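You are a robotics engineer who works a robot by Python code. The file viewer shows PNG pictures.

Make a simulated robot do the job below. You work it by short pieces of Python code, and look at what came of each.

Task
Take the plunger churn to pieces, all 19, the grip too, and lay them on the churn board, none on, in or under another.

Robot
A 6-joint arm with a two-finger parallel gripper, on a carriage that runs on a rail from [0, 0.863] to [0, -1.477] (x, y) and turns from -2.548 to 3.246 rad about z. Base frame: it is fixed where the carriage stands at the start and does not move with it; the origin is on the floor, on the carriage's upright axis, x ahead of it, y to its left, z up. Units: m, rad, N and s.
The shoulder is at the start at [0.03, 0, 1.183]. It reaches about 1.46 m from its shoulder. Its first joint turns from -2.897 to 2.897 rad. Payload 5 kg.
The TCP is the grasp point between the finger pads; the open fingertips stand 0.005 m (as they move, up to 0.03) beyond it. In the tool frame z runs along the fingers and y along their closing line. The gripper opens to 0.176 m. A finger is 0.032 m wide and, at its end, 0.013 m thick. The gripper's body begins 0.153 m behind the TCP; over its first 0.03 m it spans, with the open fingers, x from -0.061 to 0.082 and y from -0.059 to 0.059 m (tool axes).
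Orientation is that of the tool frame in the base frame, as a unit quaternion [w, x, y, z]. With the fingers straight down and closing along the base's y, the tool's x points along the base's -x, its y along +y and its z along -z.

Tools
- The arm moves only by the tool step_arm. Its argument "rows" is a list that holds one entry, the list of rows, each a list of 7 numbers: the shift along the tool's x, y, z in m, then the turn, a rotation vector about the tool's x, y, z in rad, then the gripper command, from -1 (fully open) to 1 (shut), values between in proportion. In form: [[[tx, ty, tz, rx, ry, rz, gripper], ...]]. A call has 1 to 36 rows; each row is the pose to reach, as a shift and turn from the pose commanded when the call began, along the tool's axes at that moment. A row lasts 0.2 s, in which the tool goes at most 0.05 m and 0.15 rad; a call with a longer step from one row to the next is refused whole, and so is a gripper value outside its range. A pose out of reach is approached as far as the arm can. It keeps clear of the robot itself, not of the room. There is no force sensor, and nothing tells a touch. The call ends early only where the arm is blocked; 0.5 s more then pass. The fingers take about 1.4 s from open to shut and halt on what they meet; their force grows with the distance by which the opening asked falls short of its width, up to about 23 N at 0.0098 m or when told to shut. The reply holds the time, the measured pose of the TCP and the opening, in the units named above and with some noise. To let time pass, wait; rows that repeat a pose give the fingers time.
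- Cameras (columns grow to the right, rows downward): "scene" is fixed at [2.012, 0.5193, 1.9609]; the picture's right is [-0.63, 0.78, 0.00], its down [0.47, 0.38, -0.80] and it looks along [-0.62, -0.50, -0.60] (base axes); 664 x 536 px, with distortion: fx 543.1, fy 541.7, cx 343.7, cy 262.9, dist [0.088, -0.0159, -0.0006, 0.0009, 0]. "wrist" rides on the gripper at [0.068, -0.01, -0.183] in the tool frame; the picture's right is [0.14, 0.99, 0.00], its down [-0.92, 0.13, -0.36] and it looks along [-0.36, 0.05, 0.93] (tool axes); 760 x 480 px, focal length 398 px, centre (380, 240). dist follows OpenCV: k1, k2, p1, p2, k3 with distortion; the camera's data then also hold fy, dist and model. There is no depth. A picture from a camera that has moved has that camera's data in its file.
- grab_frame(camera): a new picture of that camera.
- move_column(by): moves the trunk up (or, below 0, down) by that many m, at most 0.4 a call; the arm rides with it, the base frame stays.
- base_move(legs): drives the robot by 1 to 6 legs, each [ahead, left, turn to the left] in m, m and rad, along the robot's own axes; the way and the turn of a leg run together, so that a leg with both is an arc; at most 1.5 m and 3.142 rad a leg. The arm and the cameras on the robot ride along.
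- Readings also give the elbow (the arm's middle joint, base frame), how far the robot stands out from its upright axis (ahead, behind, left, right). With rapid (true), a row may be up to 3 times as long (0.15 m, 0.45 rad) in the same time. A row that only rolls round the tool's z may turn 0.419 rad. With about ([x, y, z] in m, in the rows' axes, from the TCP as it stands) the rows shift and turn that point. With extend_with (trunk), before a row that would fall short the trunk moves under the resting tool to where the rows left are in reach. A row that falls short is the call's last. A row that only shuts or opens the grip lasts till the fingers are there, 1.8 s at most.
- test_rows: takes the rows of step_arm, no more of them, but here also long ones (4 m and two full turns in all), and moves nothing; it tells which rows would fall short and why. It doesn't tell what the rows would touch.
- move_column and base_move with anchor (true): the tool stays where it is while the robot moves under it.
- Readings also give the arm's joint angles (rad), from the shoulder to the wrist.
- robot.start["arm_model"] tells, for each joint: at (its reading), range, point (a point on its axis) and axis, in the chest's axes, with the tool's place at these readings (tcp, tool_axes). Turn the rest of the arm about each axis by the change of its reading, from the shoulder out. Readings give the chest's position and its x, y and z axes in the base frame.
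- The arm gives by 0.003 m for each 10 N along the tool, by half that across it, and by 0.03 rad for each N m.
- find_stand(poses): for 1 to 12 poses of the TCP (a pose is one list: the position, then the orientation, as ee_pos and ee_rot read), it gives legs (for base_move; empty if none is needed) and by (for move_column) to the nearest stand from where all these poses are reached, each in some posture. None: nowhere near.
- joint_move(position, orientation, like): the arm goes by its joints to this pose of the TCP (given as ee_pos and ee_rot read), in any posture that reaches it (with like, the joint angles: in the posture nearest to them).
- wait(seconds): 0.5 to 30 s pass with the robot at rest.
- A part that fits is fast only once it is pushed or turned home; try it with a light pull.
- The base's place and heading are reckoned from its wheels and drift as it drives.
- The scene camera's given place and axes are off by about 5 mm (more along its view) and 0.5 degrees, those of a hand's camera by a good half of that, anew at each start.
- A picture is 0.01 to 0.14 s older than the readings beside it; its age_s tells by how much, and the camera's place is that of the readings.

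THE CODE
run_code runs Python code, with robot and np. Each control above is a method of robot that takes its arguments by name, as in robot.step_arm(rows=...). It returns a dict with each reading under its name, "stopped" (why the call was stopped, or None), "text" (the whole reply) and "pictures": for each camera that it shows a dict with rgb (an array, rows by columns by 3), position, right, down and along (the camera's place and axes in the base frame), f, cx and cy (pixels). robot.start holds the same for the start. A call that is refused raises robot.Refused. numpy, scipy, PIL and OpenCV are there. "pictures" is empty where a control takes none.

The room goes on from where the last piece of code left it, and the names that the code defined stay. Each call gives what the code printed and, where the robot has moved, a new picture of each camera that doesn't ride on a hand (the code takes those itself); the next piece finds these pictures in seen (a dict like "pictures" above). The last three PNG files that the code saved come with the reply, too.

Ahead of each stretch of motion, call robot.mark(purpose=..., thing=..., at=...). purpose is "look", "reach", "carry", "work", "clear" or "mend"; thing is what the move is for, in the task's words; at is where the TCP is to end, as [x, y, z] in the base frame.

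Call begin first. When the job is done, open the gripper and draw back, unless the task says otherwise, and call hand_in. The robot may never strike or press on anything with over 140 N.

Request:
begin()

```text
The code runs in /workdir/runs/start0.
t: 0.0
ee_pos: [0.7059, -0.4064, 1.2157]
ee_rot: [0.0, 0.0, 1.0, 0.0]
width: 0.1759
joint angles: [0.541, 0.504, 0.0, 1.557, 0.0, 1.08, -0.541]
elbow: [0.3345, -0.1822, 1.7321]
trunk travel left (down, up): [-0.15, 0.2]
robot x, y, heading: [0.0015, -0.0044, -0.001]
stands out: [0.775, 0.247, 1.093, 1.707]
chest position: [0.0007, -0.0006, 1.1826]
chest axes: [[1.0, 0.0, 0.0], [0.0, 1.0, 0.0], [0.0, 0.0, 1.0]]
at 0 s; pictures: scene
```

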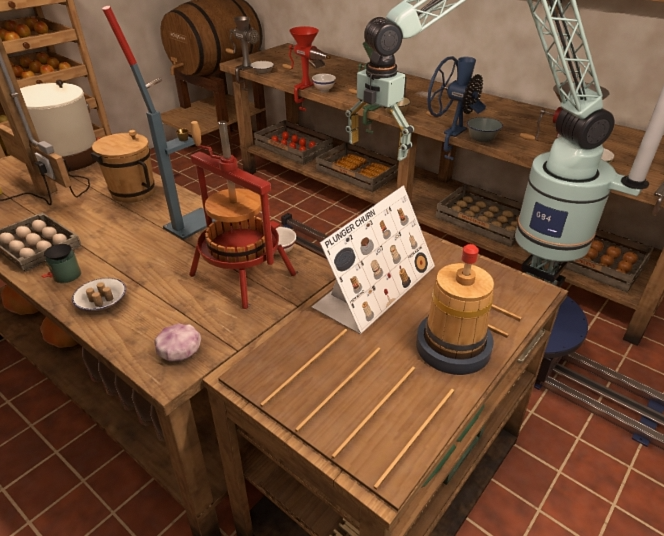

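```python
import numpy as np, cv2
from PIL import Image
print(robot.start.keys())
for k,v in robot.start.items():
    if k!='pictures': print(k, v)
s=robot.start['pictures']['scene']
print({k:v for k,v in s.items() if k!='rgb'})
im=Image.fromarray(s['rgb'])
im.crop((300,170,560,400)).resize((1300,1150),Image.LANCZOS).save('a.png')
w=robot.grab_frame(camera='wrist')
print(w.keys())
w=w['pictures']['wrist']
print({k:v for k,v in w.items() if k!='rgb'})
Image.fromarray(w['rgb']).save('w.png')
```

```text
dict_keys(['stopped', 'text', 't', 'ee_pos', 'ee_rot', 'width', 'joint angles', 'elbow', 'trunk travel left (down, up)', 'robot x, y, heading', 'stands out', 'chest position', 'chest axes', 'pictures', 'arm_model'])
stopped None
text t: 0.0
ee_pos: [0.7059, -0.4064, 1.2157]
ee_rot: [0.0, 0.0, 1.0, 0.0]
width: 0.1759
joint angles: [0.541, 0.504, 0.0, 1.557, 0.0, 1.08, -0.541]
elbow: [0.3345, -0.1822, 1.7321]
trunk travel left (down, up): [-0.15, 0.2]
robot x, y, heading: [0.0015, -0.0044, -0.001]
stands out: [0.775, 0.247, 1.093, 1.707]
chest position: [0.0007, -0.0006, 1.1826]
chest axes: [[1.0, 0.0, 0.0], [0.0, 1.0, 0.0], [0.0, 0.0, 1.0]]
t 0.0
ee_pos [0.7059, -0.4064, 1.2157]
ee_rot [0.0, 0.0, 1.0, 0.0]
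width 0.1759
joint angles [0.541, 0.504, 0.0, 1.557, 0.0, 1.08, -0.541]
elbow [0.3345, -0.1822, 1.7321]
trunk travel left (down, up) [-0.15, 0.2]
robot x, y, heading [0.0015, -0.0044, -0.001]
stands out [0.775, 0.247, 1.093, 1.707]
chest position [0.0007, -0.0006, 1.1826]
chest axes [[1.0, 0.0, 0.0], [0.0, 1.0, 0.0], [0.0, 0.0, 1.0]]
arm_model {'at': [0.5407, 0.50423, 0.0, 1.55648, 0.0, 1.08106, -0.5407], 'range': [[-2.86234, 2.86234], [-1.46608, 2.05949], [0.0, 0.0], [0.03491, 2.56563], [-2.86234, 2.86234], [-2.00713, 2.00713], [-3.00197, 3.00197]], 'point': [[0.03, 0.0, -0.178], [0.03, 0.0, 0.0], [0.1107, -0.0485, 0.1706], [0.3329, -0.1818, 0.547], [0.4649, -0.2611, 0.5159], [0.7069, -0.4063, 0.3654], [0.7069, -0.4063, 0.2954]], 'axis': [[0.0, 0.0, -1.0], [0.5147, 0.8574, 0.0], [0.0, 0.0, 0.0], [0.5147, 0.8574, 0.0], [0.7565, -0.4542, -0.4705], [0.5147, 0.8574, 0.0], [-0.0001, 0.0, -1.0]], 'slides': [False, False, False, False, False, False, False], 'tcp': [0.7069, -0.4063, 0.0324], 'tool_axes': [[-1.0, -0.0001, 0.0001], [-0.0001, 1.0, 0.0], [-0.0001, 0.0, -1.0]]}
{'position': array([2.012 , 0.5193, 1.9609]), 'right': array([-0.6306,  0.7761,  0.    ]), 'down': array([ 0.4675,  0.3799, -0.7982]), 'along': array([-0.6195, -0.5034, -0.6023]), 'f': 543.1, 'cx': 343.7, 'cy': 262.9, 'fy': 541.7, 'dist': array([ 0.088 , -0.0159, -0.0006,  0.0009,  0.    ]), 'model': 'radial', 'age_s': 0.039}
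dict_keys(['stopped', 'text', 'taken', 'pictures'])
{'position': array([ 0.6385, -0.4156,  1.3993]), 'right': array([-1.403e-01,  9.901e-01,  5.000e-04]), 'down': array([0.9234, 0.1306, 0.3609]), 'along': array([ 0.3573,  0.0511, -0.9326]), 'f': 398.2, 'cx': 380.0, 'cy': 240.0, 'age_s': 0.046}
at 0 s; pictures: a.png, w.png
```

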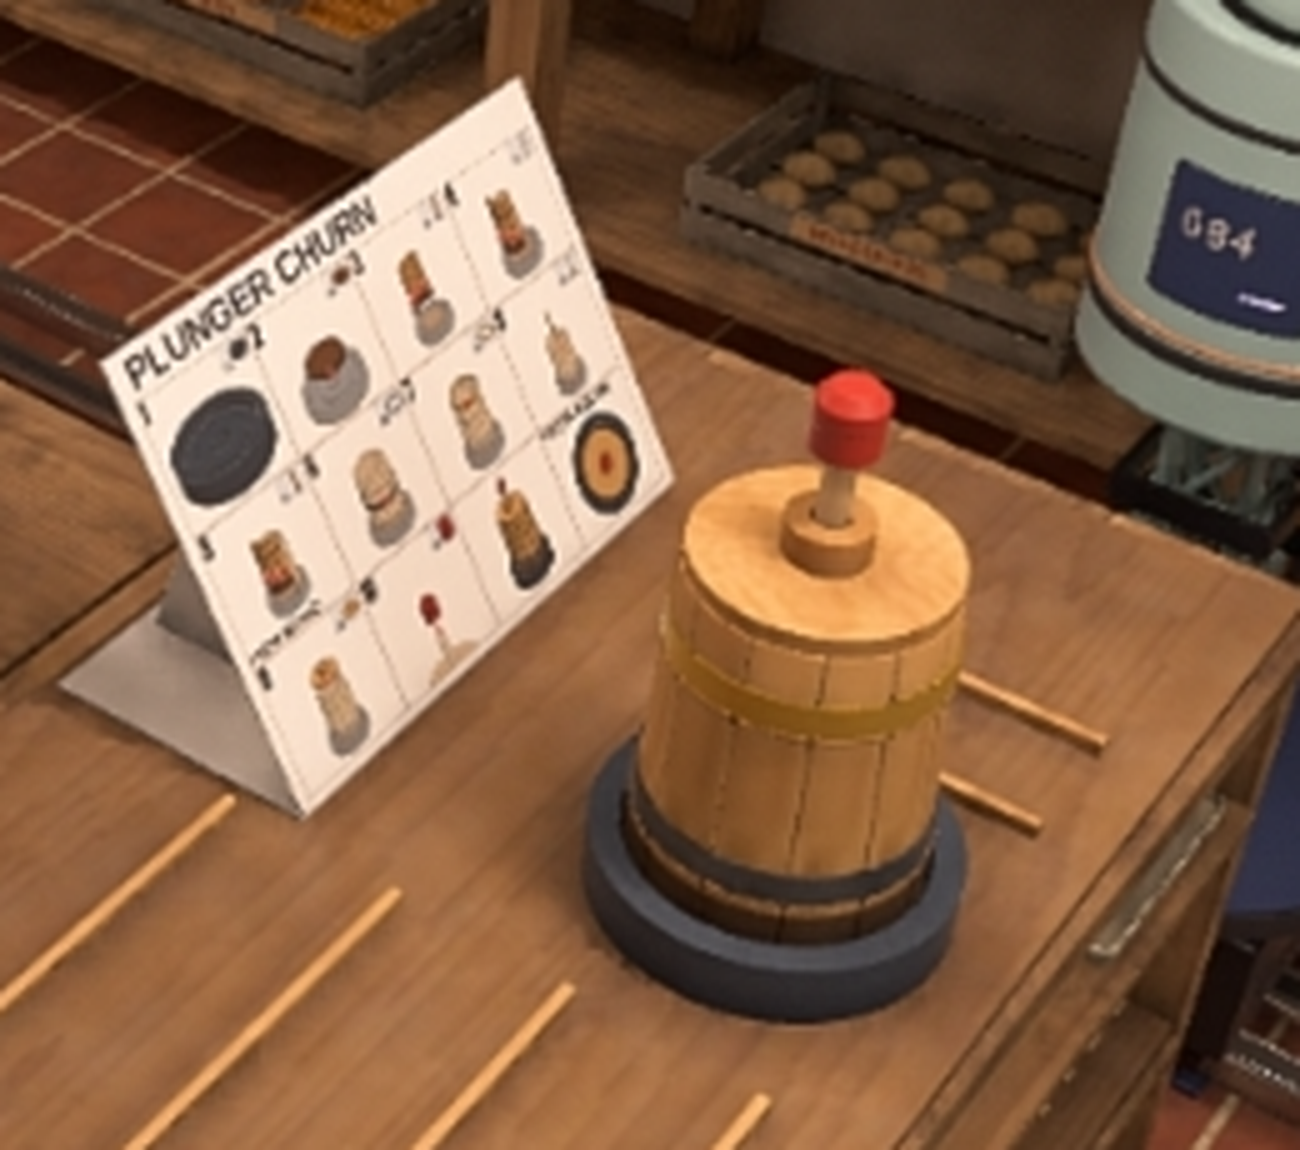

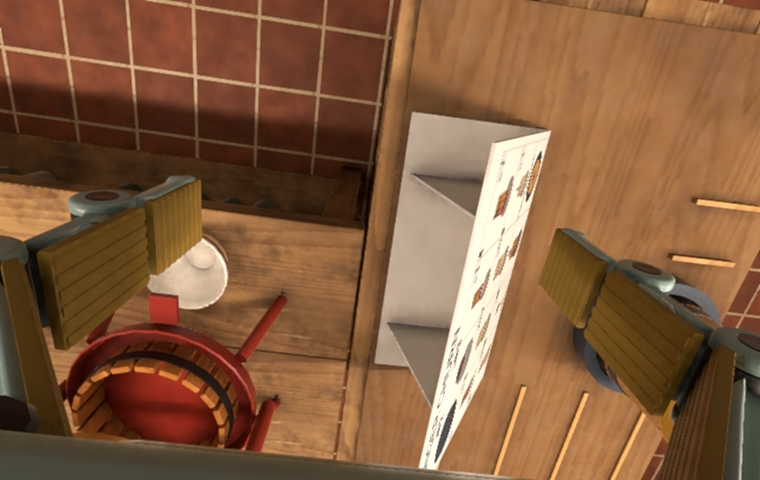

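```python
from scipy.spatial.transform import Rotation as R
def grab(cam,n=1):
    ps=[robot.grab_frame(camera=cam)['pictures'][cam] for i in range(n)]
    p=dict(ps[-1]); p['rgb']=np.clip(np.mean([q['rgb'].astype(float) for q in ps],0)+.5,0,255).astype(np.uint8)
    for k in ['position','right','down','along']:
        p[k]=np.mean([q[k] for q in ps],0)
    return p
def KD(p):
    K=np.array([[p['f'],0,p['cx']],[0,p.get('fy',p['f']),p['cy']],[0,0,1.]])
    return K,np.array(p.get('dist',np.zeros(5)),float)
def RM(p):
    M=np.array([p['right'],p['down'],p['along']],float)
    u,s,vt=np.linalg.svd(M); return u@vt
def ray(p,uv):
    K,D=KD(p); n=cv2.undistortPoints(np.array(uv,float).reshape(-1,1,2),K,D).reshape(-1,2)
    d=np.c_[n,np.ones(len(n))]@RM(p); return d/np.linalg.norm(d,axis=1)[:,None]
def proj(p,P):
    K,D=KD(p); X=(np.array(P,float).reshape(-1,3)-p['position'])@RM(p).T
    return cv2.projectPoints(X,np.zeros(3),np.zeros(3),K,D)[0].reshape(-1,2)
def onz(p,uv,z):
    d=ray(p,uv); t=(z-p['position'][2])/d[:,2]; return p['position']+d*t[:,None]
def tri(obs):
    A=np.zeros((3,3));b=np.zeros(3)
    for p,uv in obs:
        d=ray(p,uv)[0];M=np.eye(3)-np.outer(d,d);A+=M;b+=M@p['position']
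    X=np.linalg.solve(A,b)
    return X,[np.round(proj(p,X)[0]-uv,1) for p,uv in obs]
def crop(p,box,s,name,grid=None):
    rgb=p['rgb'] if isinstance(p,dict) else p
    x0,y0,x1,y1=box
    im=cv2.resize(np.ascontiguousarray(rgb[y0:y1,x0:x1]),None,fx=s,fy=s,interpolation=cv2.INTER_CUBIC)
    if grid:
        for x in range((x0//grid+1)*grid,x1,grid):
            X=int((x-x0+.5)*s); cv2.line(im,(X,0),(X,8),(0,255,255),1); cv2.putText(im,str(x),(X-12,20),0,.4,(0,255,255),1)
        for y in range((y0//grid+1)*grid,y1,grid):
            Y=int((y-y0+.5)*s); cv2.line(im,(0,Y),(8,Y),(0,255,255),1); cv2.putText(im,str(y),(10,Y+4),0,.4,(0,255,255),1)
    Image.fromarray(im).save(name)
np.set_printoptions(precision=4,suppress=True)
S0=grab('scene',12); W0=grab('wrist',6)
src=np.float32([[320.2,241.7],[403.6,185.2],[434.8,265.8],[360.5,333.5]])
H=cv2.getPerspectiveTransform(src,np.float32([[0,0],[1200,0],[1200,900],[0,900]]))
Image.fromarray(cv2.warpPerspective(S0['rgb'],H,(1200,900),flags=cv2.INTER_LANCZOS4)).save('a.png')
crop(S0,(190,230,590,536),3,'b.png',20)
for nm,a,b in [('card BR',(434.8,265.8),(550,130)),('card TR',(403.6,185.2),(493,143)),('short slat end',(521,319),(760,209)),('short slat2 end',(507.7,335),(734,265)),('slat1',(346,330),(523,386)),('slat2',(379,348),(586,392)),('foot',(312,306.5),(375,364))]:
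    print(nm,tri([(S0,a),(W0,b)]))
```

```text
card BR (array([ 0.6623, -0.174 ,  0.8282]), [array([ 0.2, -0. ]), array([-0.5,  0.3])])
card TR (array([ 0.6658, -0.3237,  1.0904]), [array([-0.4,  0.1]), array([ 1.5, -0.8])])
short slat end (array([0.7291, 0.1668, 0.8303]), [array([ 0.5, -0.2]), array([-1.4,  0.4])])
short slat2 end (array([0.8203, 0.1675, 0.8329]), [array([ 0.6, -0.2]), array([-1.4,  0.3])])
slat1 (array([ 1.101 , -0.1496,  0.864 ]), [array([17. ,  0.8]), array([-26.6,  11.8])])
slat2 (array([ 1.0939, -0.041 ,  0.8635]), [array([16.6, -1. ]), array([-26.8,   9.3])])
foot (array([ 1.0871, -0.3602,  0.8299]), [array([-0.1, -0. ]), array([ 0.2, -0.1])])
at 0 s; pictures: a.png, b.png
```

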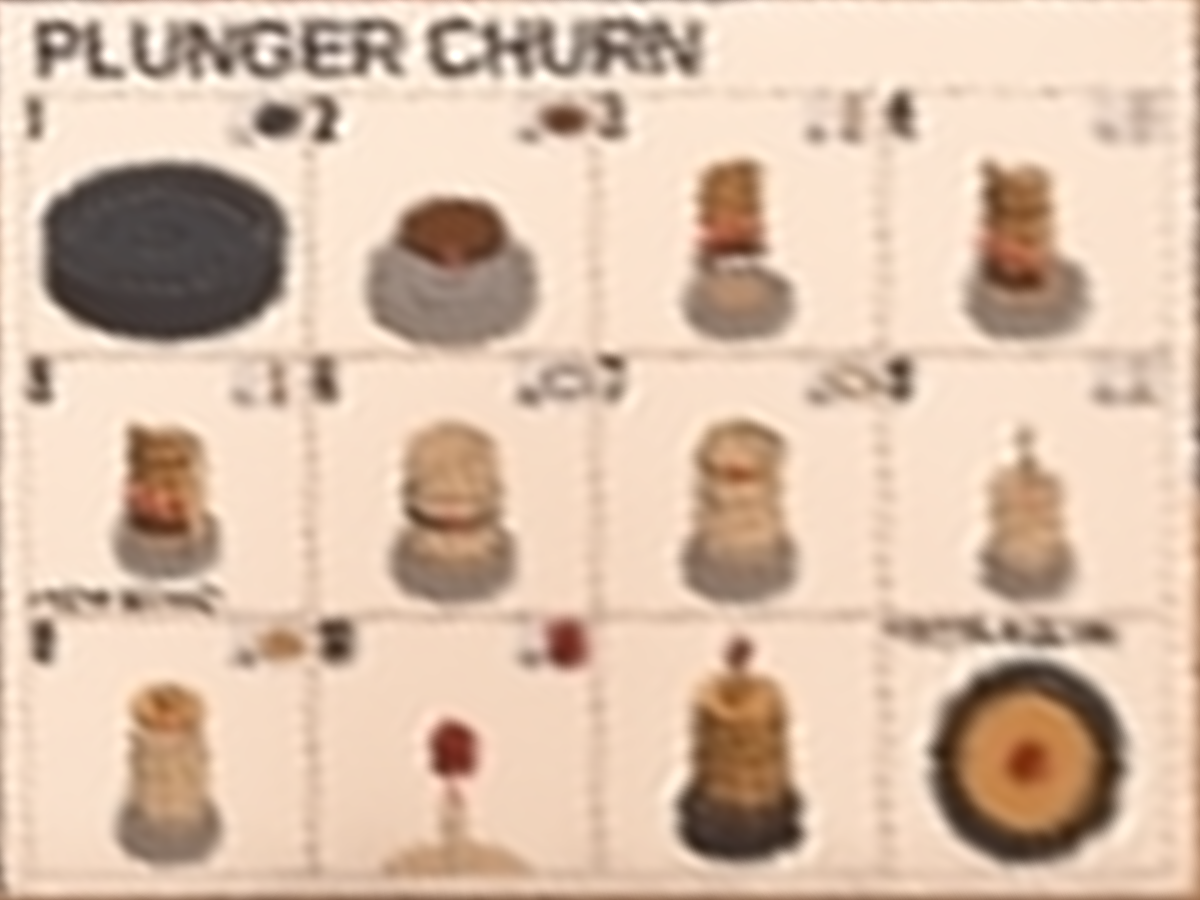

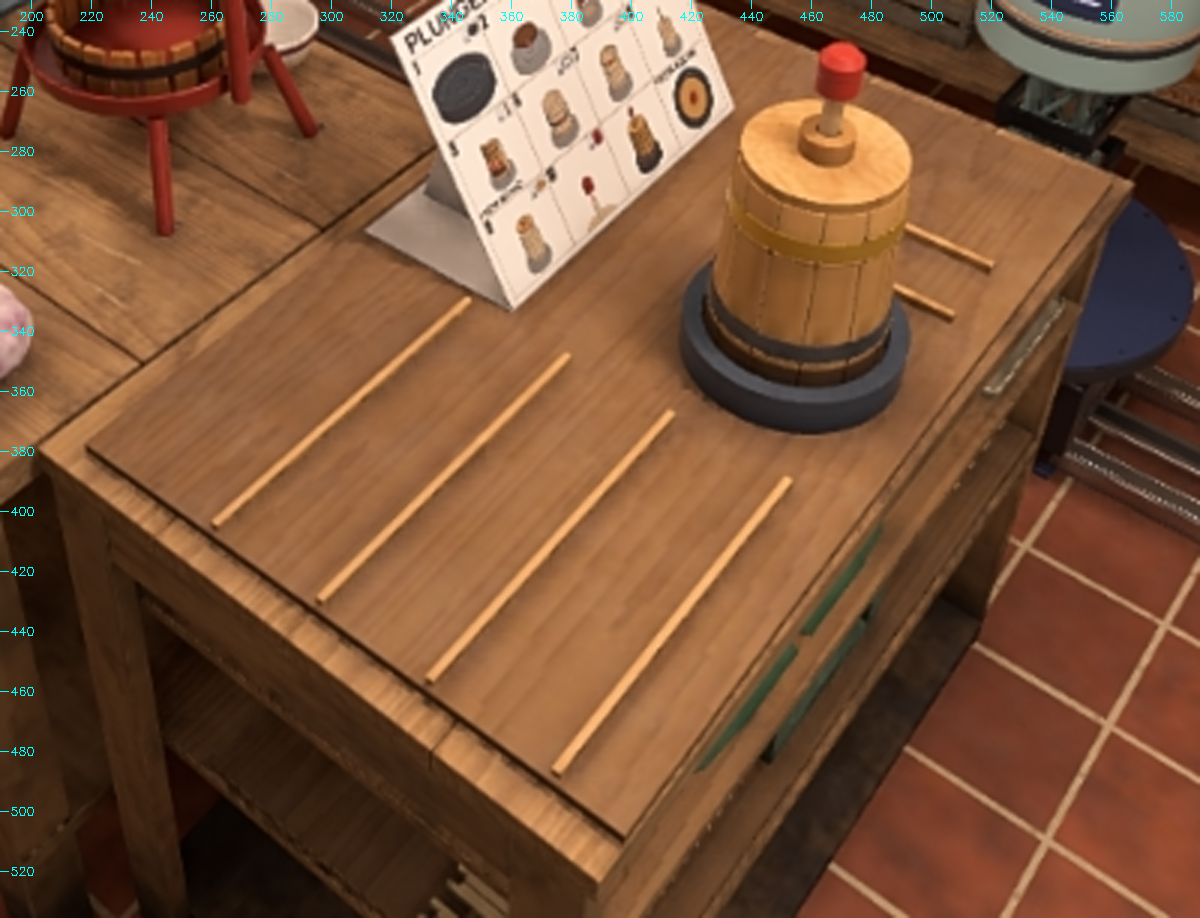

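```python
ZB=0.827
def topmap(p,z,xr,yr,s,name=None,grid=0.1):
    # image: right = +y, down = +x
    xs=np.arange(xr[0],xr[1],1/s); ys=np.arange(yr[0],yr[1],1/s)
    X,Y=np.meshgrid(xs,ys,indexing='ij')
    P=np.stack([X,Y,np.full_like(X,z)],-1).reshape(-1,3)
    Xc=(P-p['position'])@RM(p).T
    K,D=KD(p); x=Xc[:,0]/Xc[:,2]; y=Xc[:,1]/Xc[:,2]; r2=x*x+y*y
    f=1+D[0]*r2+D[1]*r2*r2
    xd=x*f+2*D[2]*x*y+D[3]*(r2+2*x*x); yd=y*f+D[2]*(r2+2*y*y)+2*D[3]*x*y
    u=(K[0,0]*xd+K[0,2]).reshape(X.shape).astype(np.float32); v=(K[1,1]*yd+K[1,2]).reshape(X.shape).astype(np.float32)
    u[Xc[:,2].reshape(X.shape)<=0]=-10
    im=cv2.remap(p['rgb'],u,v,cv2.INTER_CUBIC)
    if grid:
        for x in np.arange(np.ceil(xr[0]/grid)*grid,xr[1],grid):
            for y in np.arange(np.ceil(yr[0]/grid)*grid,yr[1],grid):
                cv2.drawMarker(im,(int(round((y-yr[0])*s)),int(round((x-xr[0])*s))),(0,255,255),cv2.MARKER_CROSS,7,1)
            cv2.putText(im,'%.2f'%x,(2,int((x-xr[0])*s)+4),0,.45,(255,255,255),1)
        for y in np.arange(np.ceil(yr[0]/grid)*grid,yr[1],grid):
            cv2.putText(im,'%.2f'%y,(int((y-yr[0])*s)-15,14),0,.45,(255,255,255),1)
    if name: Image.fromarray(im).save(name)
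    return im
topmap(S0,ZB,(0.35,1.6),(-0.5,0.35),900,'a.png')
topmap(W0,ZB,(0.35,1.6),(-0.5,0.35),900,'b.png')
print(onz(S0,[(218.5,378),(397,507),(561,290)],ZB))
print(onz(S0,[(346,329),(261,404),(379,348),(296,429),(413,367),(333,456),(452,389),(375,486)],ZB+.006))
crop(S0,(405,235,505,380),8,'c.png',10)
```

```text
[[ 1.458  -0.3647  0.827 ]
 [ 1.451   0.2106  0.827 ]
 [ 0.5189  0.2039  0.827 ]]
[[ 1.1009 -0.2123  0.833 ]
 [ 1.4498 -0.2093  0.833 ]
 [ 1.1017 -0.0909  0.833 ]
 [ 1.4485 -0.0886  0.833 ]
 [ 1.1006  0.0231  0.833 ]
 [ 1.4479  0.0287  0.833 ]
 [ 1.0999  0.1434  0.833 ]
 [ 1.4456  0.148   0.833 ]]
at 0 s; pictures: a.png, b.png, c.png
```

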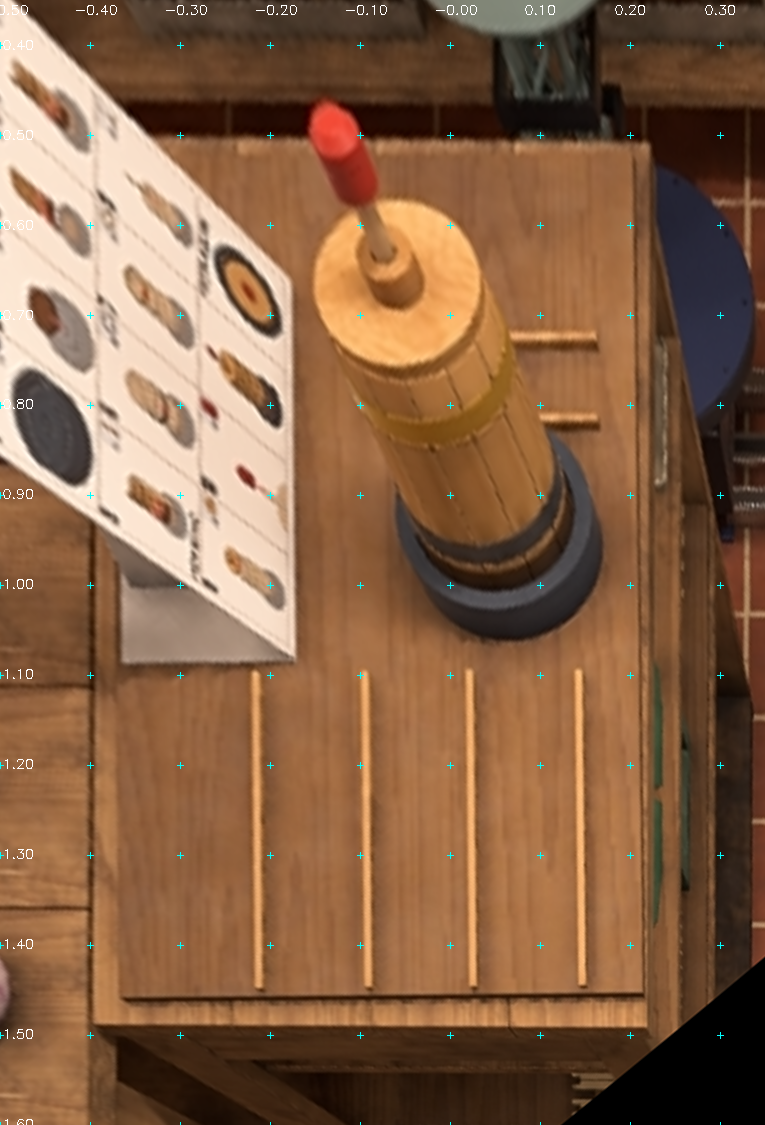

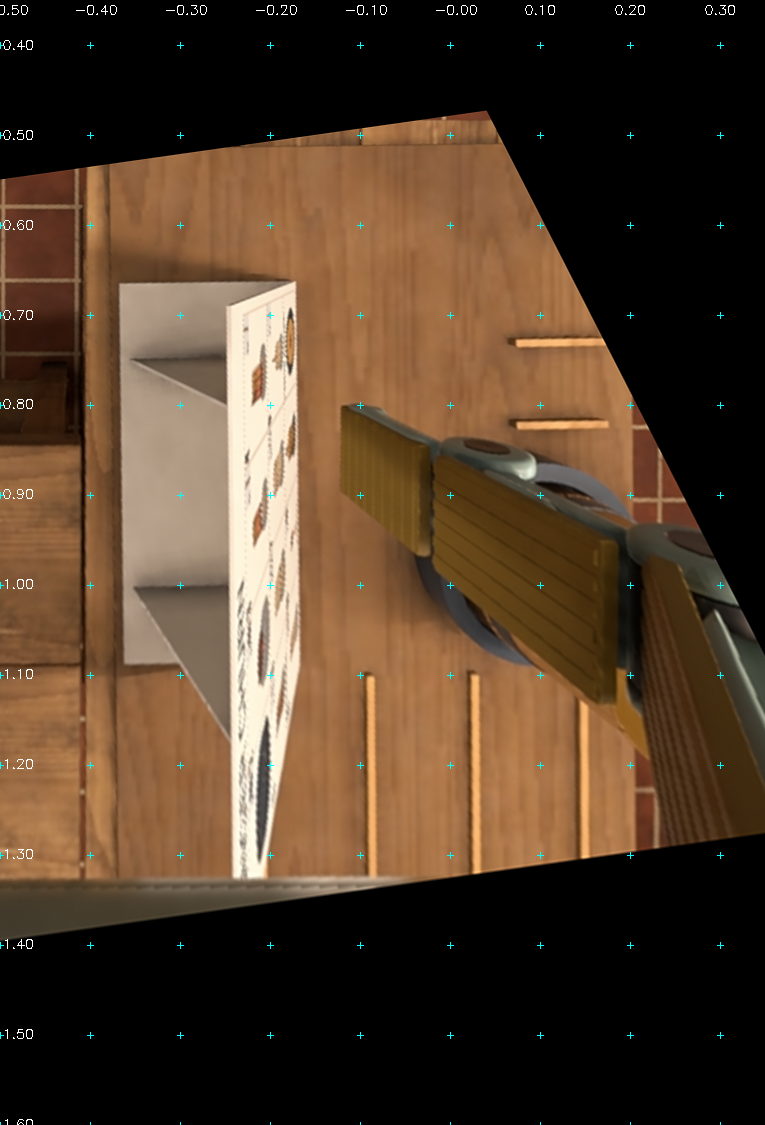

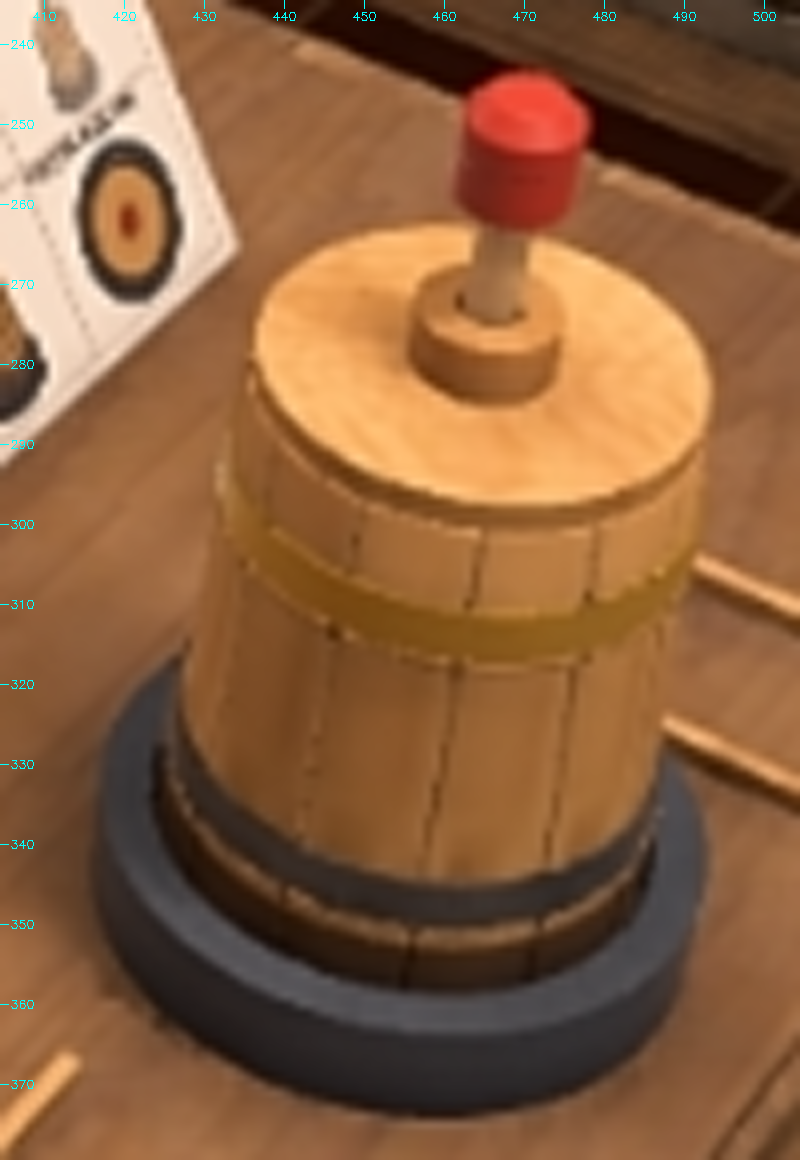

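```python
from scipy.optimize import least_squares
def c2p(pts,box,s): return np.array(pts,float)/s+np.array(box[:2])-.5
bx=(405,235)
arcs={
'basebot':[(420,1113),(300,1097),(200,1047),(120,972),(560,1095),(650,1035)],
'basetop':[(93,850),(120,925),(250,1008),(430,1036),(600,995),(690,915),(707,850),(140,700),(680,770)],
'lidtop':[(254,340),(290,420),(380,480),(520,506),(640,478),(700,425),(712,380),(660,290),(570,241),(440,222),(340,240),(280,285)],
'bosstop':[(411,305),(440,340),(490,354),(540,346),(565,315),(545,282),(450,265)],
'hoopUbot':[(232,540),(300,610),(400,650),(500,663),(600,650),(680,600)],
'hoopUtop':[(228,485),(300,560),(400,603),(500,616),(600,602),(680,555)],
'hoopLbot':[(175,780),(240,860),(330,905),(450,926),(560,910),(640,855)],
'hoopLtop':[(185,740),(250,820),(340,865),(450,884),(560,868),(640,812)],
'basein':[(152,800),(200,905),(300,965),(440,990),(560,970),(640,905),(657,850)],
}
arcs={k:c2p(v,bx,8) for k,v in arcs.items()}
names=list(arcs)
def res(x):
    out=[]
    for i,k in enumerate(names):
        r,z=x[2+2*i:4+2*i]
        if k=='basebot': out.append([(z-ZB)*10])
        P=onz(S0,arcs[k],z); out.append(np.hypot(P[:,0]-x[0],P[:,1]-x[1])-r)
    return np.concatenate(out)
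x0=[.95,.055, .11,.827, .11,.86, .075,1.05, .024,1.07,.08,1.0,.08,1.02,.09,.9,.09,.91,.09,.86]
o=least_squares(res,x0); print(o.x[:2],np.abs(o.fun).max())
for i,k in enumerate(names): print(k,o.x[2+2*i:4+2*i])
C0=o.x[:2]
for z in np.arange(1.04,1.19,.01): print(round(z,3),(proj(S0,[C0[0],C0[1],z])[0]+.5-bx)*8)
```

```text
[0.9577 0.0645] 0.00899598666372714
basebot [0.1043 0.827 ]
basetop [0.106  0.8634]
lidtop [0.0729 1.0743]
bosstop [0.0244 1.0949]
hoopUbot [0.0807 1.014 ]
hoopUtop [0.0791 1.0324]
hoopLbot [0.0857 0.8997]
hoopLtop [0.0823 0.9159]
basein [0.0875 0.8698]
1.04 [461.4197 437.5397]
1.05 [465.409  414.1364]
1.06 [469.4372 390.536 ]
1.07 [473.505  366.7355]
1.08 [477.613  342.7319]
1.09 [481.7618 318.5223]
1.1 [485.9521 294.1037]
1.11 [490.1845 269.4728]
1.12 [494.4599 244.6266]
1.13 [498.7789 219.5616]
1.14 [503.1422 194.2746]
1.15 [507.5506 168.7621]
1.16 [512.0048 143.0207]
1.17 [516.5056 117.0468]
1.18 [521.0538  90.8366]
at 0 s; pictures: none, as the robot has not moved
```

```python
from scipy.spatial.transform import Slerp
def q2R(q): return R.from_quat([q[1],q[2],q[3],q[0]])
def R2q(r):
    q=r.as_quat(); return [float(q[3]),float(q[0]),float(q[1]),float(q[2])]
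ST={'p':np.array([0.7069,-0.4063,1.215]),'R':q2R(robot.start['ee_rot']),'w':0.176,'last':robot.start}
ST['p']=np.array(robot.start['ee_pos'])
DOWN=q2R([0,0,1,0])
def w2g(w): return float(np.clip(1-2*w/0.176,-1,1))
def lerp(a,b,t):
    return (a[0]+(b[0]-a[0])*t, a[1]*R.from_rotvec((a[1].inv()*b[1]).as_rotvec()*t), a[2]+(b[2]-a[2])*t)
def WP(p=None,r=None,w=None,v=0.046,bl=0.04,om=0.14): return dict(p=p,r=r,w=w,v=v,bl=bl,om=om)
def plan(wps,start=None):
    cur=start or (ST['p'],ST['R'],ST['w']); N=[cur]; V=[];B=[0];OM=[]
    for k in wps:
        cur=(np.array(k['p'],float) if k['p'] is not None else cur[0], k['r'] if k['r'] is not None else cur[1], k['w'] if k['w'] is not None else cur[2])
        N.append(cur);V.append(k['v']);B.append(k['bl']);OM.append(k['om'])
    B[-1]=0
    L=[max(np.linalg.norm(N[i+1][0]-N[i][0]),(N[i][1].inv()*N[i+1][1]).magnitude()*0.1,1e-6) for i in range(len(N)-1)]
    D=[N[0]];DV=[];DO=[]
    for i in range(len(L)):
        t0=min(B[i]/L[i],.5); t1=1-min(B[i+1]/L[i],.5)
        for t in np.linspace(t0,t1,30)[1:]: D.append(lerp(N[i],N[i+1],t));DV.append(V[i]);DO.append(OM[i])
        if B[i+1]>0:
            a=lerp(N[i],N[i+1],t1); c=lerp(N[i+1],N[i+2],min(B[i+1]/L[i+1],.5))
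            for t in np.linspace(0,1,25)[1:]:
                D.append(lerp(lerp(a,N[i+1],t),lerp(N[i+1],c,t),t));DV.append(V[i]+(V[i+1]-V[i])*t);DO.append(OM[i]+(OM[i+1]-OM[i])*t)
    c=[max(np.linalg.norm(D[i+1][0]-D[i][0])/DV[i],(D[i][1].inv()*D[i+1][1]).magnitude()/DO[i],abs(D[i+1][2]-D[i][2])/0.03,1e-9) for i in range(len(D)-1)]
    s=np.r_[0,np.cumsum(c)]; T=s[-1]
    n=int(np.ceil(T+0.9)); steps=np.ones(n)
    if n>=3: steps[0]=.55;steps[-1]=.55
    ss=np.cumsum(steps)/steps.sum()*T
    out=[]
    for x in ss:
        i=min(np.searchsorted(s,x,side='right')-1,len(D)-2); out.append(lerp(D[i],D[i+1],min((x-s[i])/(s[i+1]-s[i]),1)))
    return out
def torows(P,base=None):
    p0,R0=base or (ST['p'],ST['R'])
    return [[float(x) for x in np.r_[R0.inv().apply(p-p0),(R0.inv()*r).as_rotvec(),w2g(w)]] for p,r,w in P]
def report(o):
    e=np.array(o['ee_pos'])-ST['p']; er=(q2R(o['ee_rot'])*ST['R'].inv()).as_rotvec()
    print('t',o['t'],'pos',o['ee_pos'],'err',e,'roterr',er,'w',o['width'],'q',o['joint angles'],'trunk',o['trunk travel left (down, up)'],'stopped',o['stopped'])
def run(P,**kw):
    nch=int(np.ceil(len(P)/36)); sz=int(np.ceil(len(P)/nch))
    for i in range(0,len(P),sz):
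        ch=P[i:i+sz]
        o=robot.step_arm(rows=[torows(ch)],**kw); ST['last']=o
        ST['p'],ST['R'],ST['w']=ch[-1]
        report(o)
        if o['stopped'] or np.linalg.norm(np.array(o['ee_pos'])-ST['p'])>0.012:
            print(o['text']); raise RuntimeError('move fell short')
    return o
def go(*wps,**kw): return run(plan(wps),**kw)
def grip(w):
    return run([(ST['p'],ST['R'],w)])
def mark(purpose,thing,at): robot.mark(purpose=purpose,thing=thing,at=[float(x) for x in at])
tgt=[0.915,0.03,1.25]
mark('reach','the grip',[0.957,0.062,1.16])
o=go(WP(tgt,DOWN,0.08))
print(o['text'])
W1=grab('wrist',8)
crop(W1,(0,0,760,480),2,'w.png',40)
```

```text
t 2.9 pos [0.9157, 0.0305, 1.2501] err [0.0007 0.0005 0.0001] roterr [-0.008  0.01  -0.004] w 0.0801 q [-0.038, 0.644, 0.0, 1.22, -0.009, 1.286, 0.044] trunk [-0.15, 0.2] stopped None
t: 2.9
ee_pos: [0.9157, 0.0305, 1.2501]
ee_rot: [-0.005, 0.002, 1.0, -0.004]
width: 0.0801
joint angles: [-0.038, 0.644, 0.0, 1.22, -0.009, 1.286, 0.044]
elbow: [0.4544, 0.0165, 1.6739]
joints allow a turn about the tool's z of: [2.967, -2.967]
trunk travel left (down, up): [-0.15, 0.2]
robot x, y, heading: [0.0015, -0.0044, -0.001]
stands out: [0.979, 0.247, 1.093, 1.707]
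chest position: [0.0006, -0.0007, 1.1826]
chest axes: [[1.0, -0.0001, 0.0001], [0.0001, 1.0, 0.0001], [-0.0001, -0.0001, 1.0]]
at 3 s; pictures: scene, w.png
```

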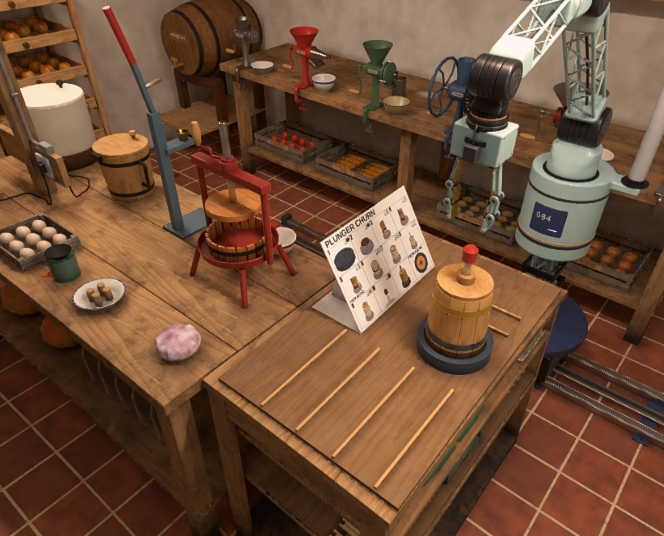

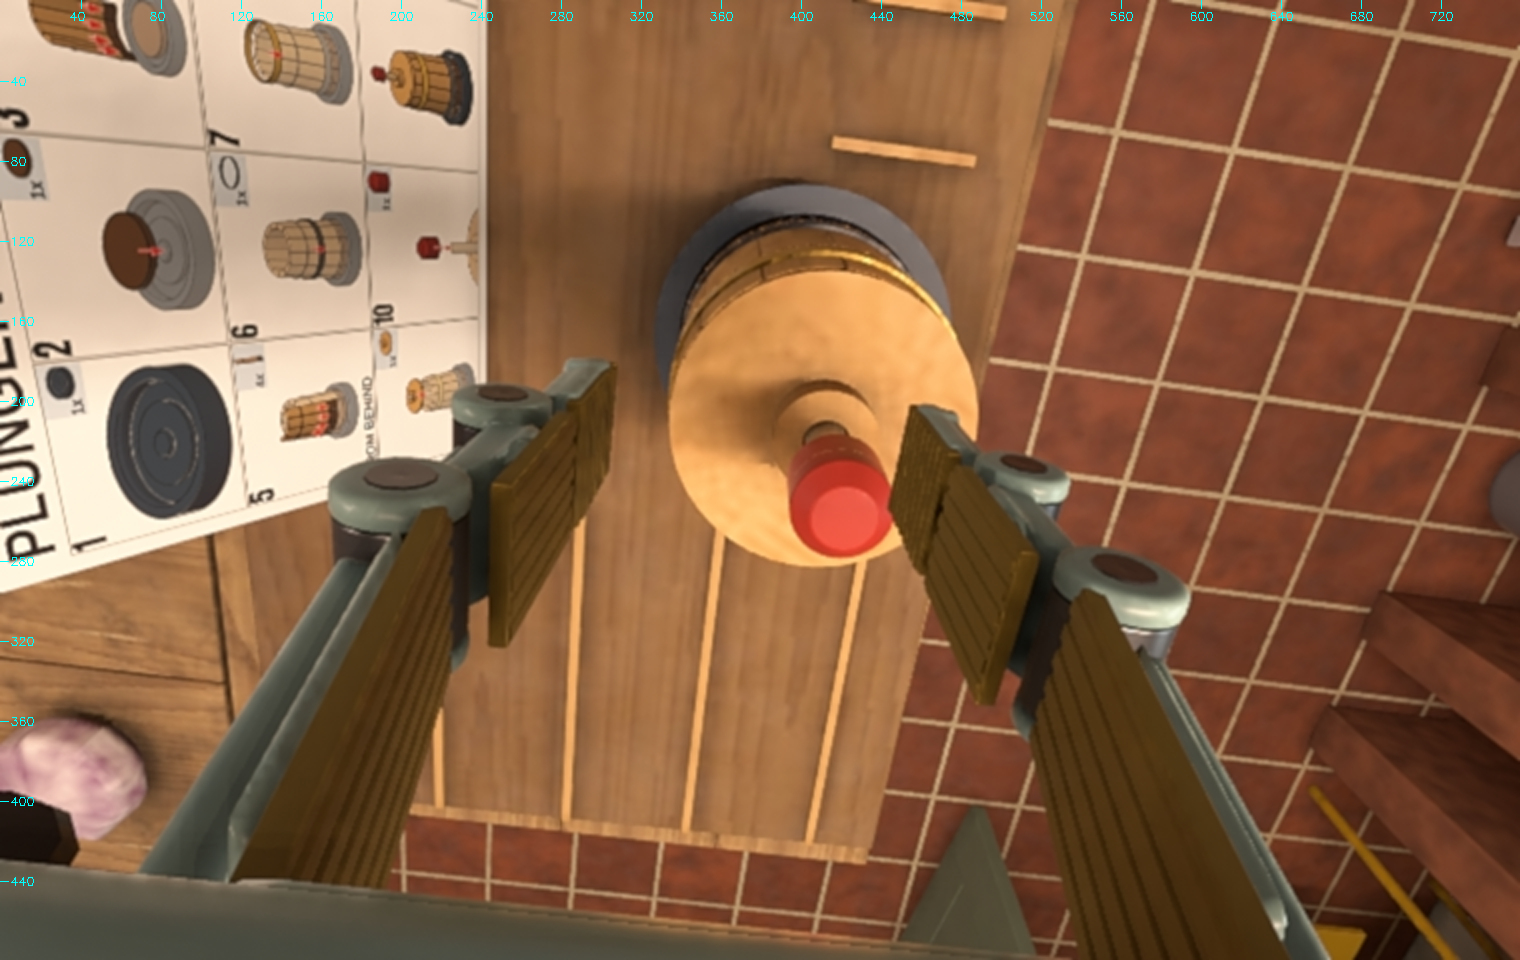

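```python
W1=grab('wrist',16); S1=grab('scene',8)
def planemap(p,O,U,V,nu,nv):
    a,b=np.meshgrid(np.linspace(0,1,nu),np.linspace(0,1,nv))
    P=O+a[...,None]*U+b[...,None]*V
    uv=proj(p,P.reshape(-1,3)).reshape(nv,nu,2).astype(np.float32)
    return cv2.remap(p['rgb'],uv[...,0],uv[...,1],cv2.INTER_LANCZOS4)
O=np.array([1.087,-0.3237,1.0904]);U=np.array([-0.425,0,0]);V=np.array([0,0.15,-0.262])
im=planemap(W1,O,U,V,1500,1070); Image.fromarray(im).save('a.png')
crop(S1,(425,50,545,245),6,'b.png',20)
crop(W1,(320,80,500,300),5,'c.png',20)
```

```text
at 3 s; pictures: a.png, b.png, c.png
```

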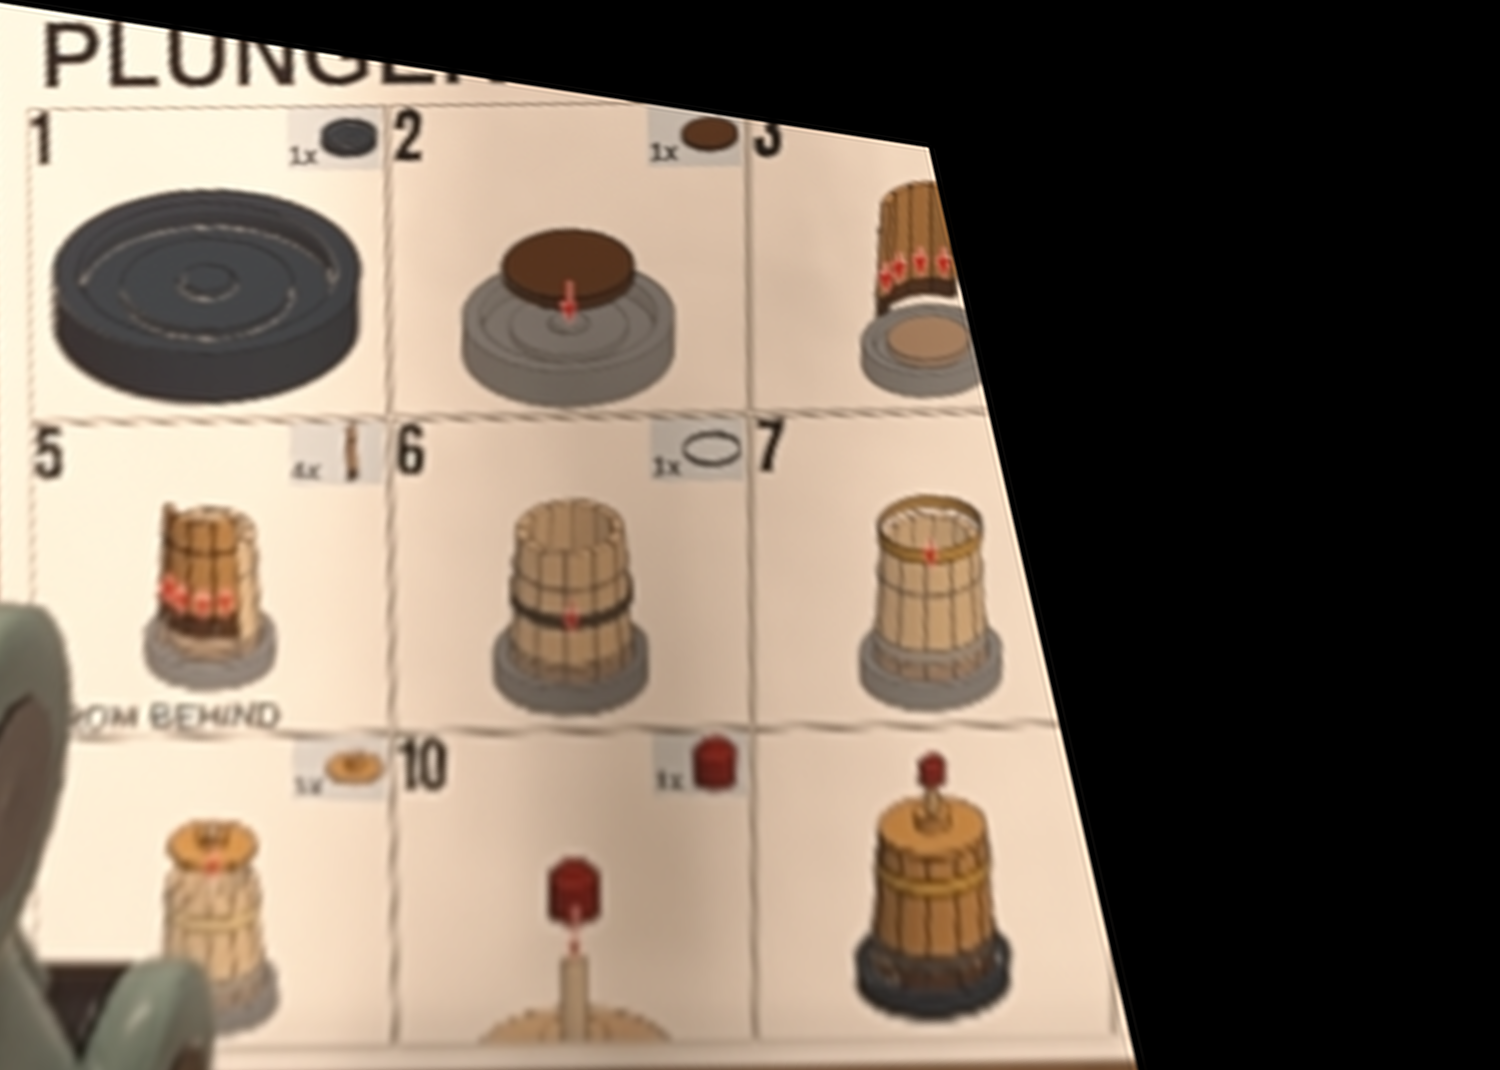

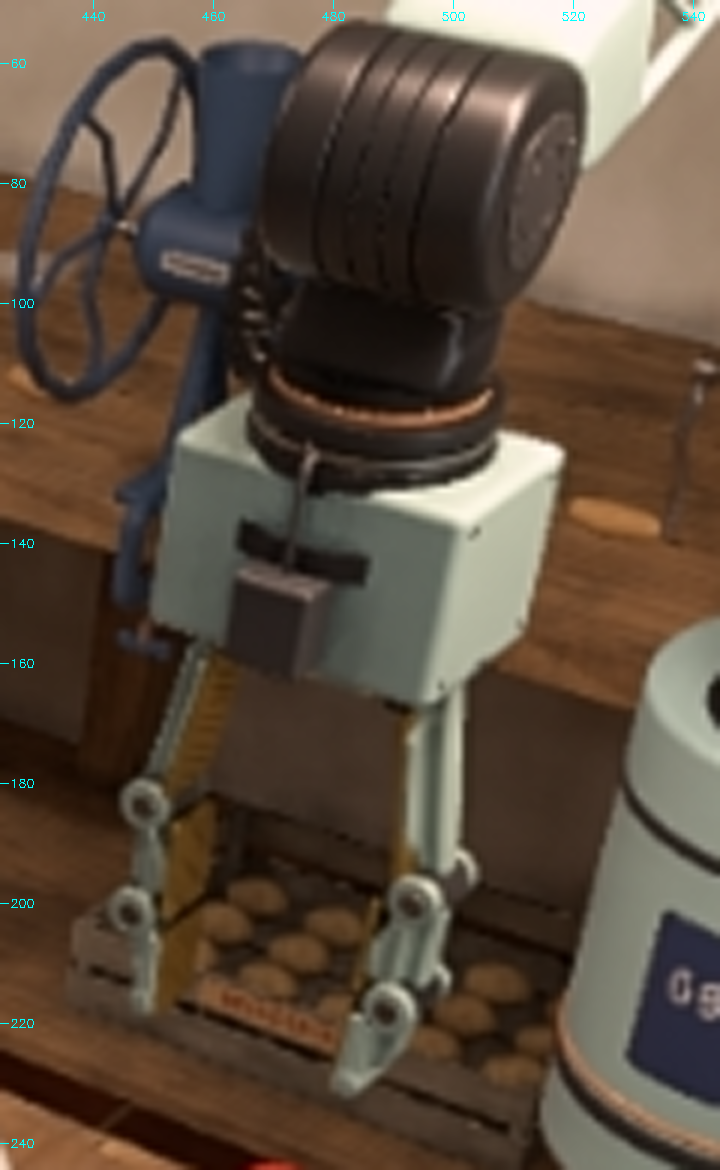

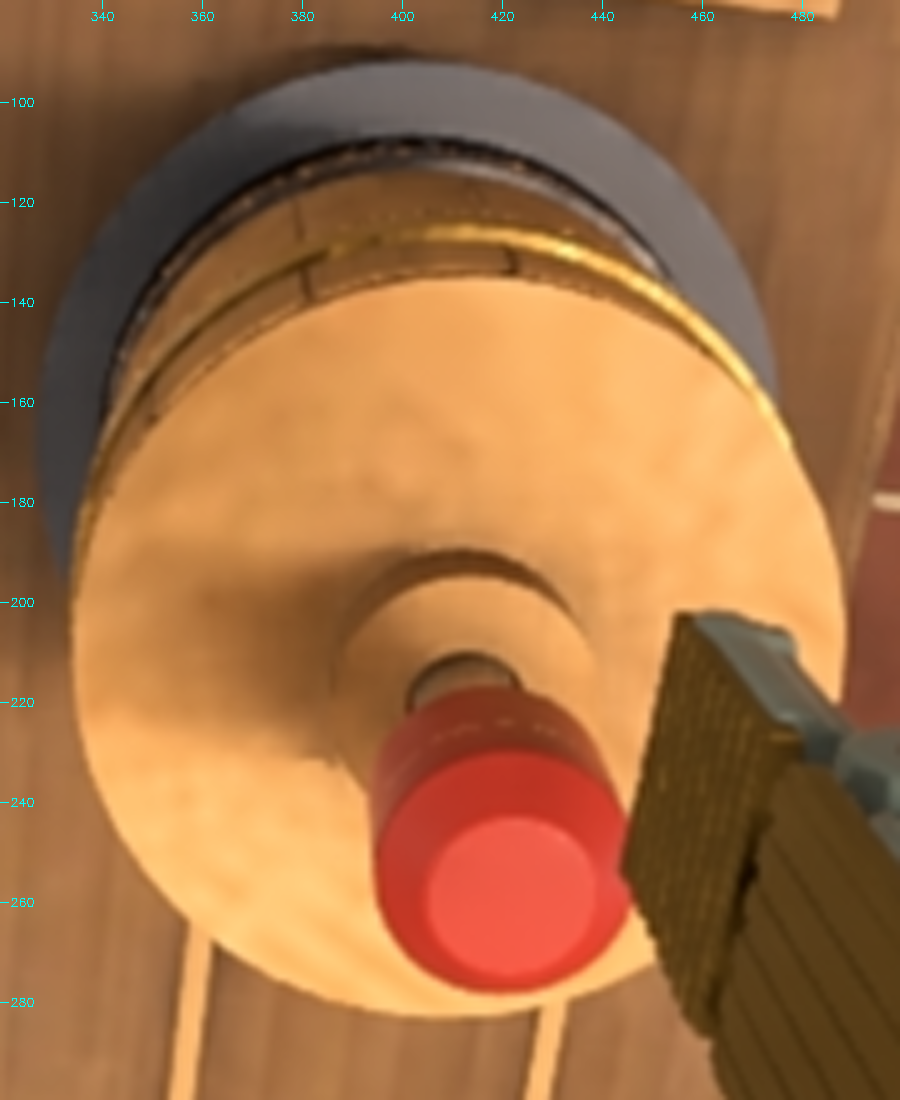

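```python
bw=(320,80)
warcs={
'lidtop':[(73,620),(100,470),(200,355),(330,295),(470,276),(620,305),(760,400),(845,600),(85,750),(150,885),(290,985),(450,1017),(600,985)],
'basetop':[(38,430),(70,290),(180,150),(300,82),(415,61),(560,90),(680,175),(760,310)],
'basein':[(104,385),(150,270),(260,175),(410,135),(540,160),(630,220)],
'gripflat':[(427,895),(455,835),(515,816),(575,838),(596,890),(565,955),(505,974),(450,952)],
'gripsh':[(376,865),(405,790),(500,749),(590,780),(420,965),(505,994),(590,965)],
'bosstop':[(345,650),(390,595),(460,574),(540,598),(590,660)],
'hoopUtop':[(130,410),(220,305),(340,243),(460,225),(600,255),(720,335),(780,420)],
}
warcs={k:c2p(v,bw,5) for k,v in warcs.items()}
arcs['gripsh']=c2p([(467,120),(485,152),(530,166),(572,152),(590,125)],bx,8)
arcs['gripflat']=c2p([(489,97),(505,76),(535,70),(565,85),(568,105),(530,122)],bx,8)
arcs['gripbot']=c2p([(456,195),(475,222),(515,233),(560,225),(578,200)],bx,8)
def adj(p,d):
    q=dict(p); M=RM(p); q['position']=p['position']+d[:3]@M
    M2=R.from_rotvec(d[3:6]).as_matrix()@M; q['right'],q['down'],q['along']=M2; return q
pts=[ # name,{view:uv}
 {'S':(434.8,265.8),'W0':(550,130)},{'S':(403.6,185.2),'W0':(493,143)},{'S':(521,319),'W0':(760,209),'W1':(502.5,6.5)},
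 {'S':(507.7,335),'W0':(734,265),'W1':(487.5,80)},{'S':(379,348),'W0':(523,386)},{'S':(413,367),'W0':(586,392)},{'S':(312,306.5),'W0':(375,364)},
 {'W0':(671,258),'W1':(416,70.5)},{'S':(261,404),'W1':(219.5,403)},{'S':(296,429),'W1':(283,410)},{'S':(333,456),'W1':(343.5,415.5)},{'S':(375,486),'W1':(404.5,421.5)}]
names=sorted(set(arcs)|set(warcs))
init={'gripflat':(.012,1.17),'gripsh':(.018,1.16),'gripbot':(.018,1.125),'basebot':(.104,.827),'basetop':(.106,.863),'lidtop':(.073,1.07),'bosstop':(.024,1.09),'hoopUbot':(.08,1.01),'hoopUtop':(.08,1.03),'hoopLbot':(.085,.9),'hoopLtop':(.083,.915),'basein':(.087,.865)}
def res(x):
    cs={'S':adj(S0,x[:6]),'W0':adj(W0,x[6:12]),'W1':adj(W1,x[6:12])}
    out=[x[:3]/[.005,.005,.01],x[3:6]/.009,x[6:9]/.003,x[9:12]/.005]
    for d in pts:
        X,_=tri([(cs[k],np.array(v)) for k,v in d.items()])
        for k,v in d.items(): out.append((proj(cs[k],X)[0]-v)/.7)
    c=x[12:14]
    for i,k in enumerate(names):
        r,z=x[14+2*i:16+2*i]
        if k in arcs: P=onz(cs['S'],arcs[k],z); out.append((np.hypot(*(P[:,:2]-c).T)-r)/.0015)
        if k in warcs: P=onz(cs['W1'],warcs[k],z); out.append((np.hypot(*(P[:,:2]-c).T)-r)/.0008)
    g=dict(zip(names,x[14:].reshape(-1,2)))
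    out.append([(g['basebot'][0]-g['basetop'][0])/.0005,(g['basein'][1]-g['basetop'][1])/.0005,(g['gripbot'][0]-g['gripsh'][0])/.0005])
    return np.concatenate(out)
x0=np.r_[np.zeros(12),.957,.062,np.ravel([init[k] for k in names])]
o=least_squares(res,x0,x_scale=.003); x=o.x
print('scene',x[:6],'wrist',x[6:12],'axis',x[12:14],'rms',np.sqrt(np.mean(o.fun**2)))
G=dict(zip(names,x[14:].reshape(-1,2)))
for k in names: print(k,G[k])
DS,DW=x[:6].copy(),x[6:12].copy()
cs={'S':adj(S0,x[:6]),'W0':adj(W0,x[6:12]),'W1':adj(W1,x[6:12])}
for d in pts: print(tri([(cs[k],np.array(v)) for k,v in d.items()]))
print(W1['position'],W1['right'],W1['down'],W1['along'])
crop(W1,(210,160,550,370),4,'c.png',20)
```

```text
scene [-0.0005 -0.0084  0.0008  0.007  -0.0011  0.0092] wrist [ 0.0011  0.0005  0.0028  0.0011 -0.0024  0.0008] axis [0.9557 0.0665] rms 1.0697574979307316
basebot [0.1055 0.8291]
basein [0.0872 0.8673]
basetop [0.1055 0.8664]
bosstop [0.0239 1.096 ]
gripbot [0.0191 1.1414]
gripflat [0.012  1.1802]
gripsh [0.019  1.1697]
hoopLbot [0.086  0.9009]
hoopLtop [0.0825 0.917 ]
hoopUbot [0.0804 1.0151]
hoopUtop [0.0769 1.0315]
lidtop [0.0727 1.0749]
(array([ 0.6635, -0.1717,  0.8277]), [array([ 0.1, -0. ]), array([-0.2,  0.1])])
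(array([ 0.6677, -0.3225,  1.0888]), [array([-0.1,  0. ]), array([ 0.5, -0.3])])
(array([0.729 , 0.168 , 0.8322]), [array([-0.1,  0. ]), array([-0.2,  0.1]), array([ 0.4, -0.3])])
(array([0.8196, 0.1689, 0.8347]), [array([-0.1, -0.1]), array([-0.4,  0.1]), array([ 0.4, -0.1])])
(array([ 1.0984, -0.089 ,  0.8293]), [array([-0.1, -0. ]), array([ 0.2, -0.1])])
(array([1.0957, 0.0257, 0.8299]), [array([ 0.2, -0. ]), array([-0.3,  0.1])])
(array([ 1.0886, -0.3563,  0.8276]), [array([-0.3, -0.1]), array([ 0.6, -0.3])])
(array([0.8218, 0.0677, 0.8344]), [array([ 0.2, -0.1]), array([-0.1,  0.2])])
(array([ 1.4497, -0.2043,  0.8321]), [array([-0.2, -0.2]), array([ 0.4, -0.1])])
(array([ 1.4481, -0.0831,  0.8338]), [array([-0.2, -0.1]), array([ 0.3, -0.1])])
(array([1.4461, 0.0333, 0.833 ]), [array([-0.1, -0.1]), array([ 0.2, -0.1])])
(array([1.4432, 0.1524, 0.8339]), [array([-0.3, -0.1]), array([ 0.3, -0.1])])
[0.8496 0.0231 1.4339] [-0.1356  0.9907 -0.0063] [0.9261 0.129  0.3546] [ 0.3521  0.0422 -0.935 ]
at 3 s; pictures: c.png
```

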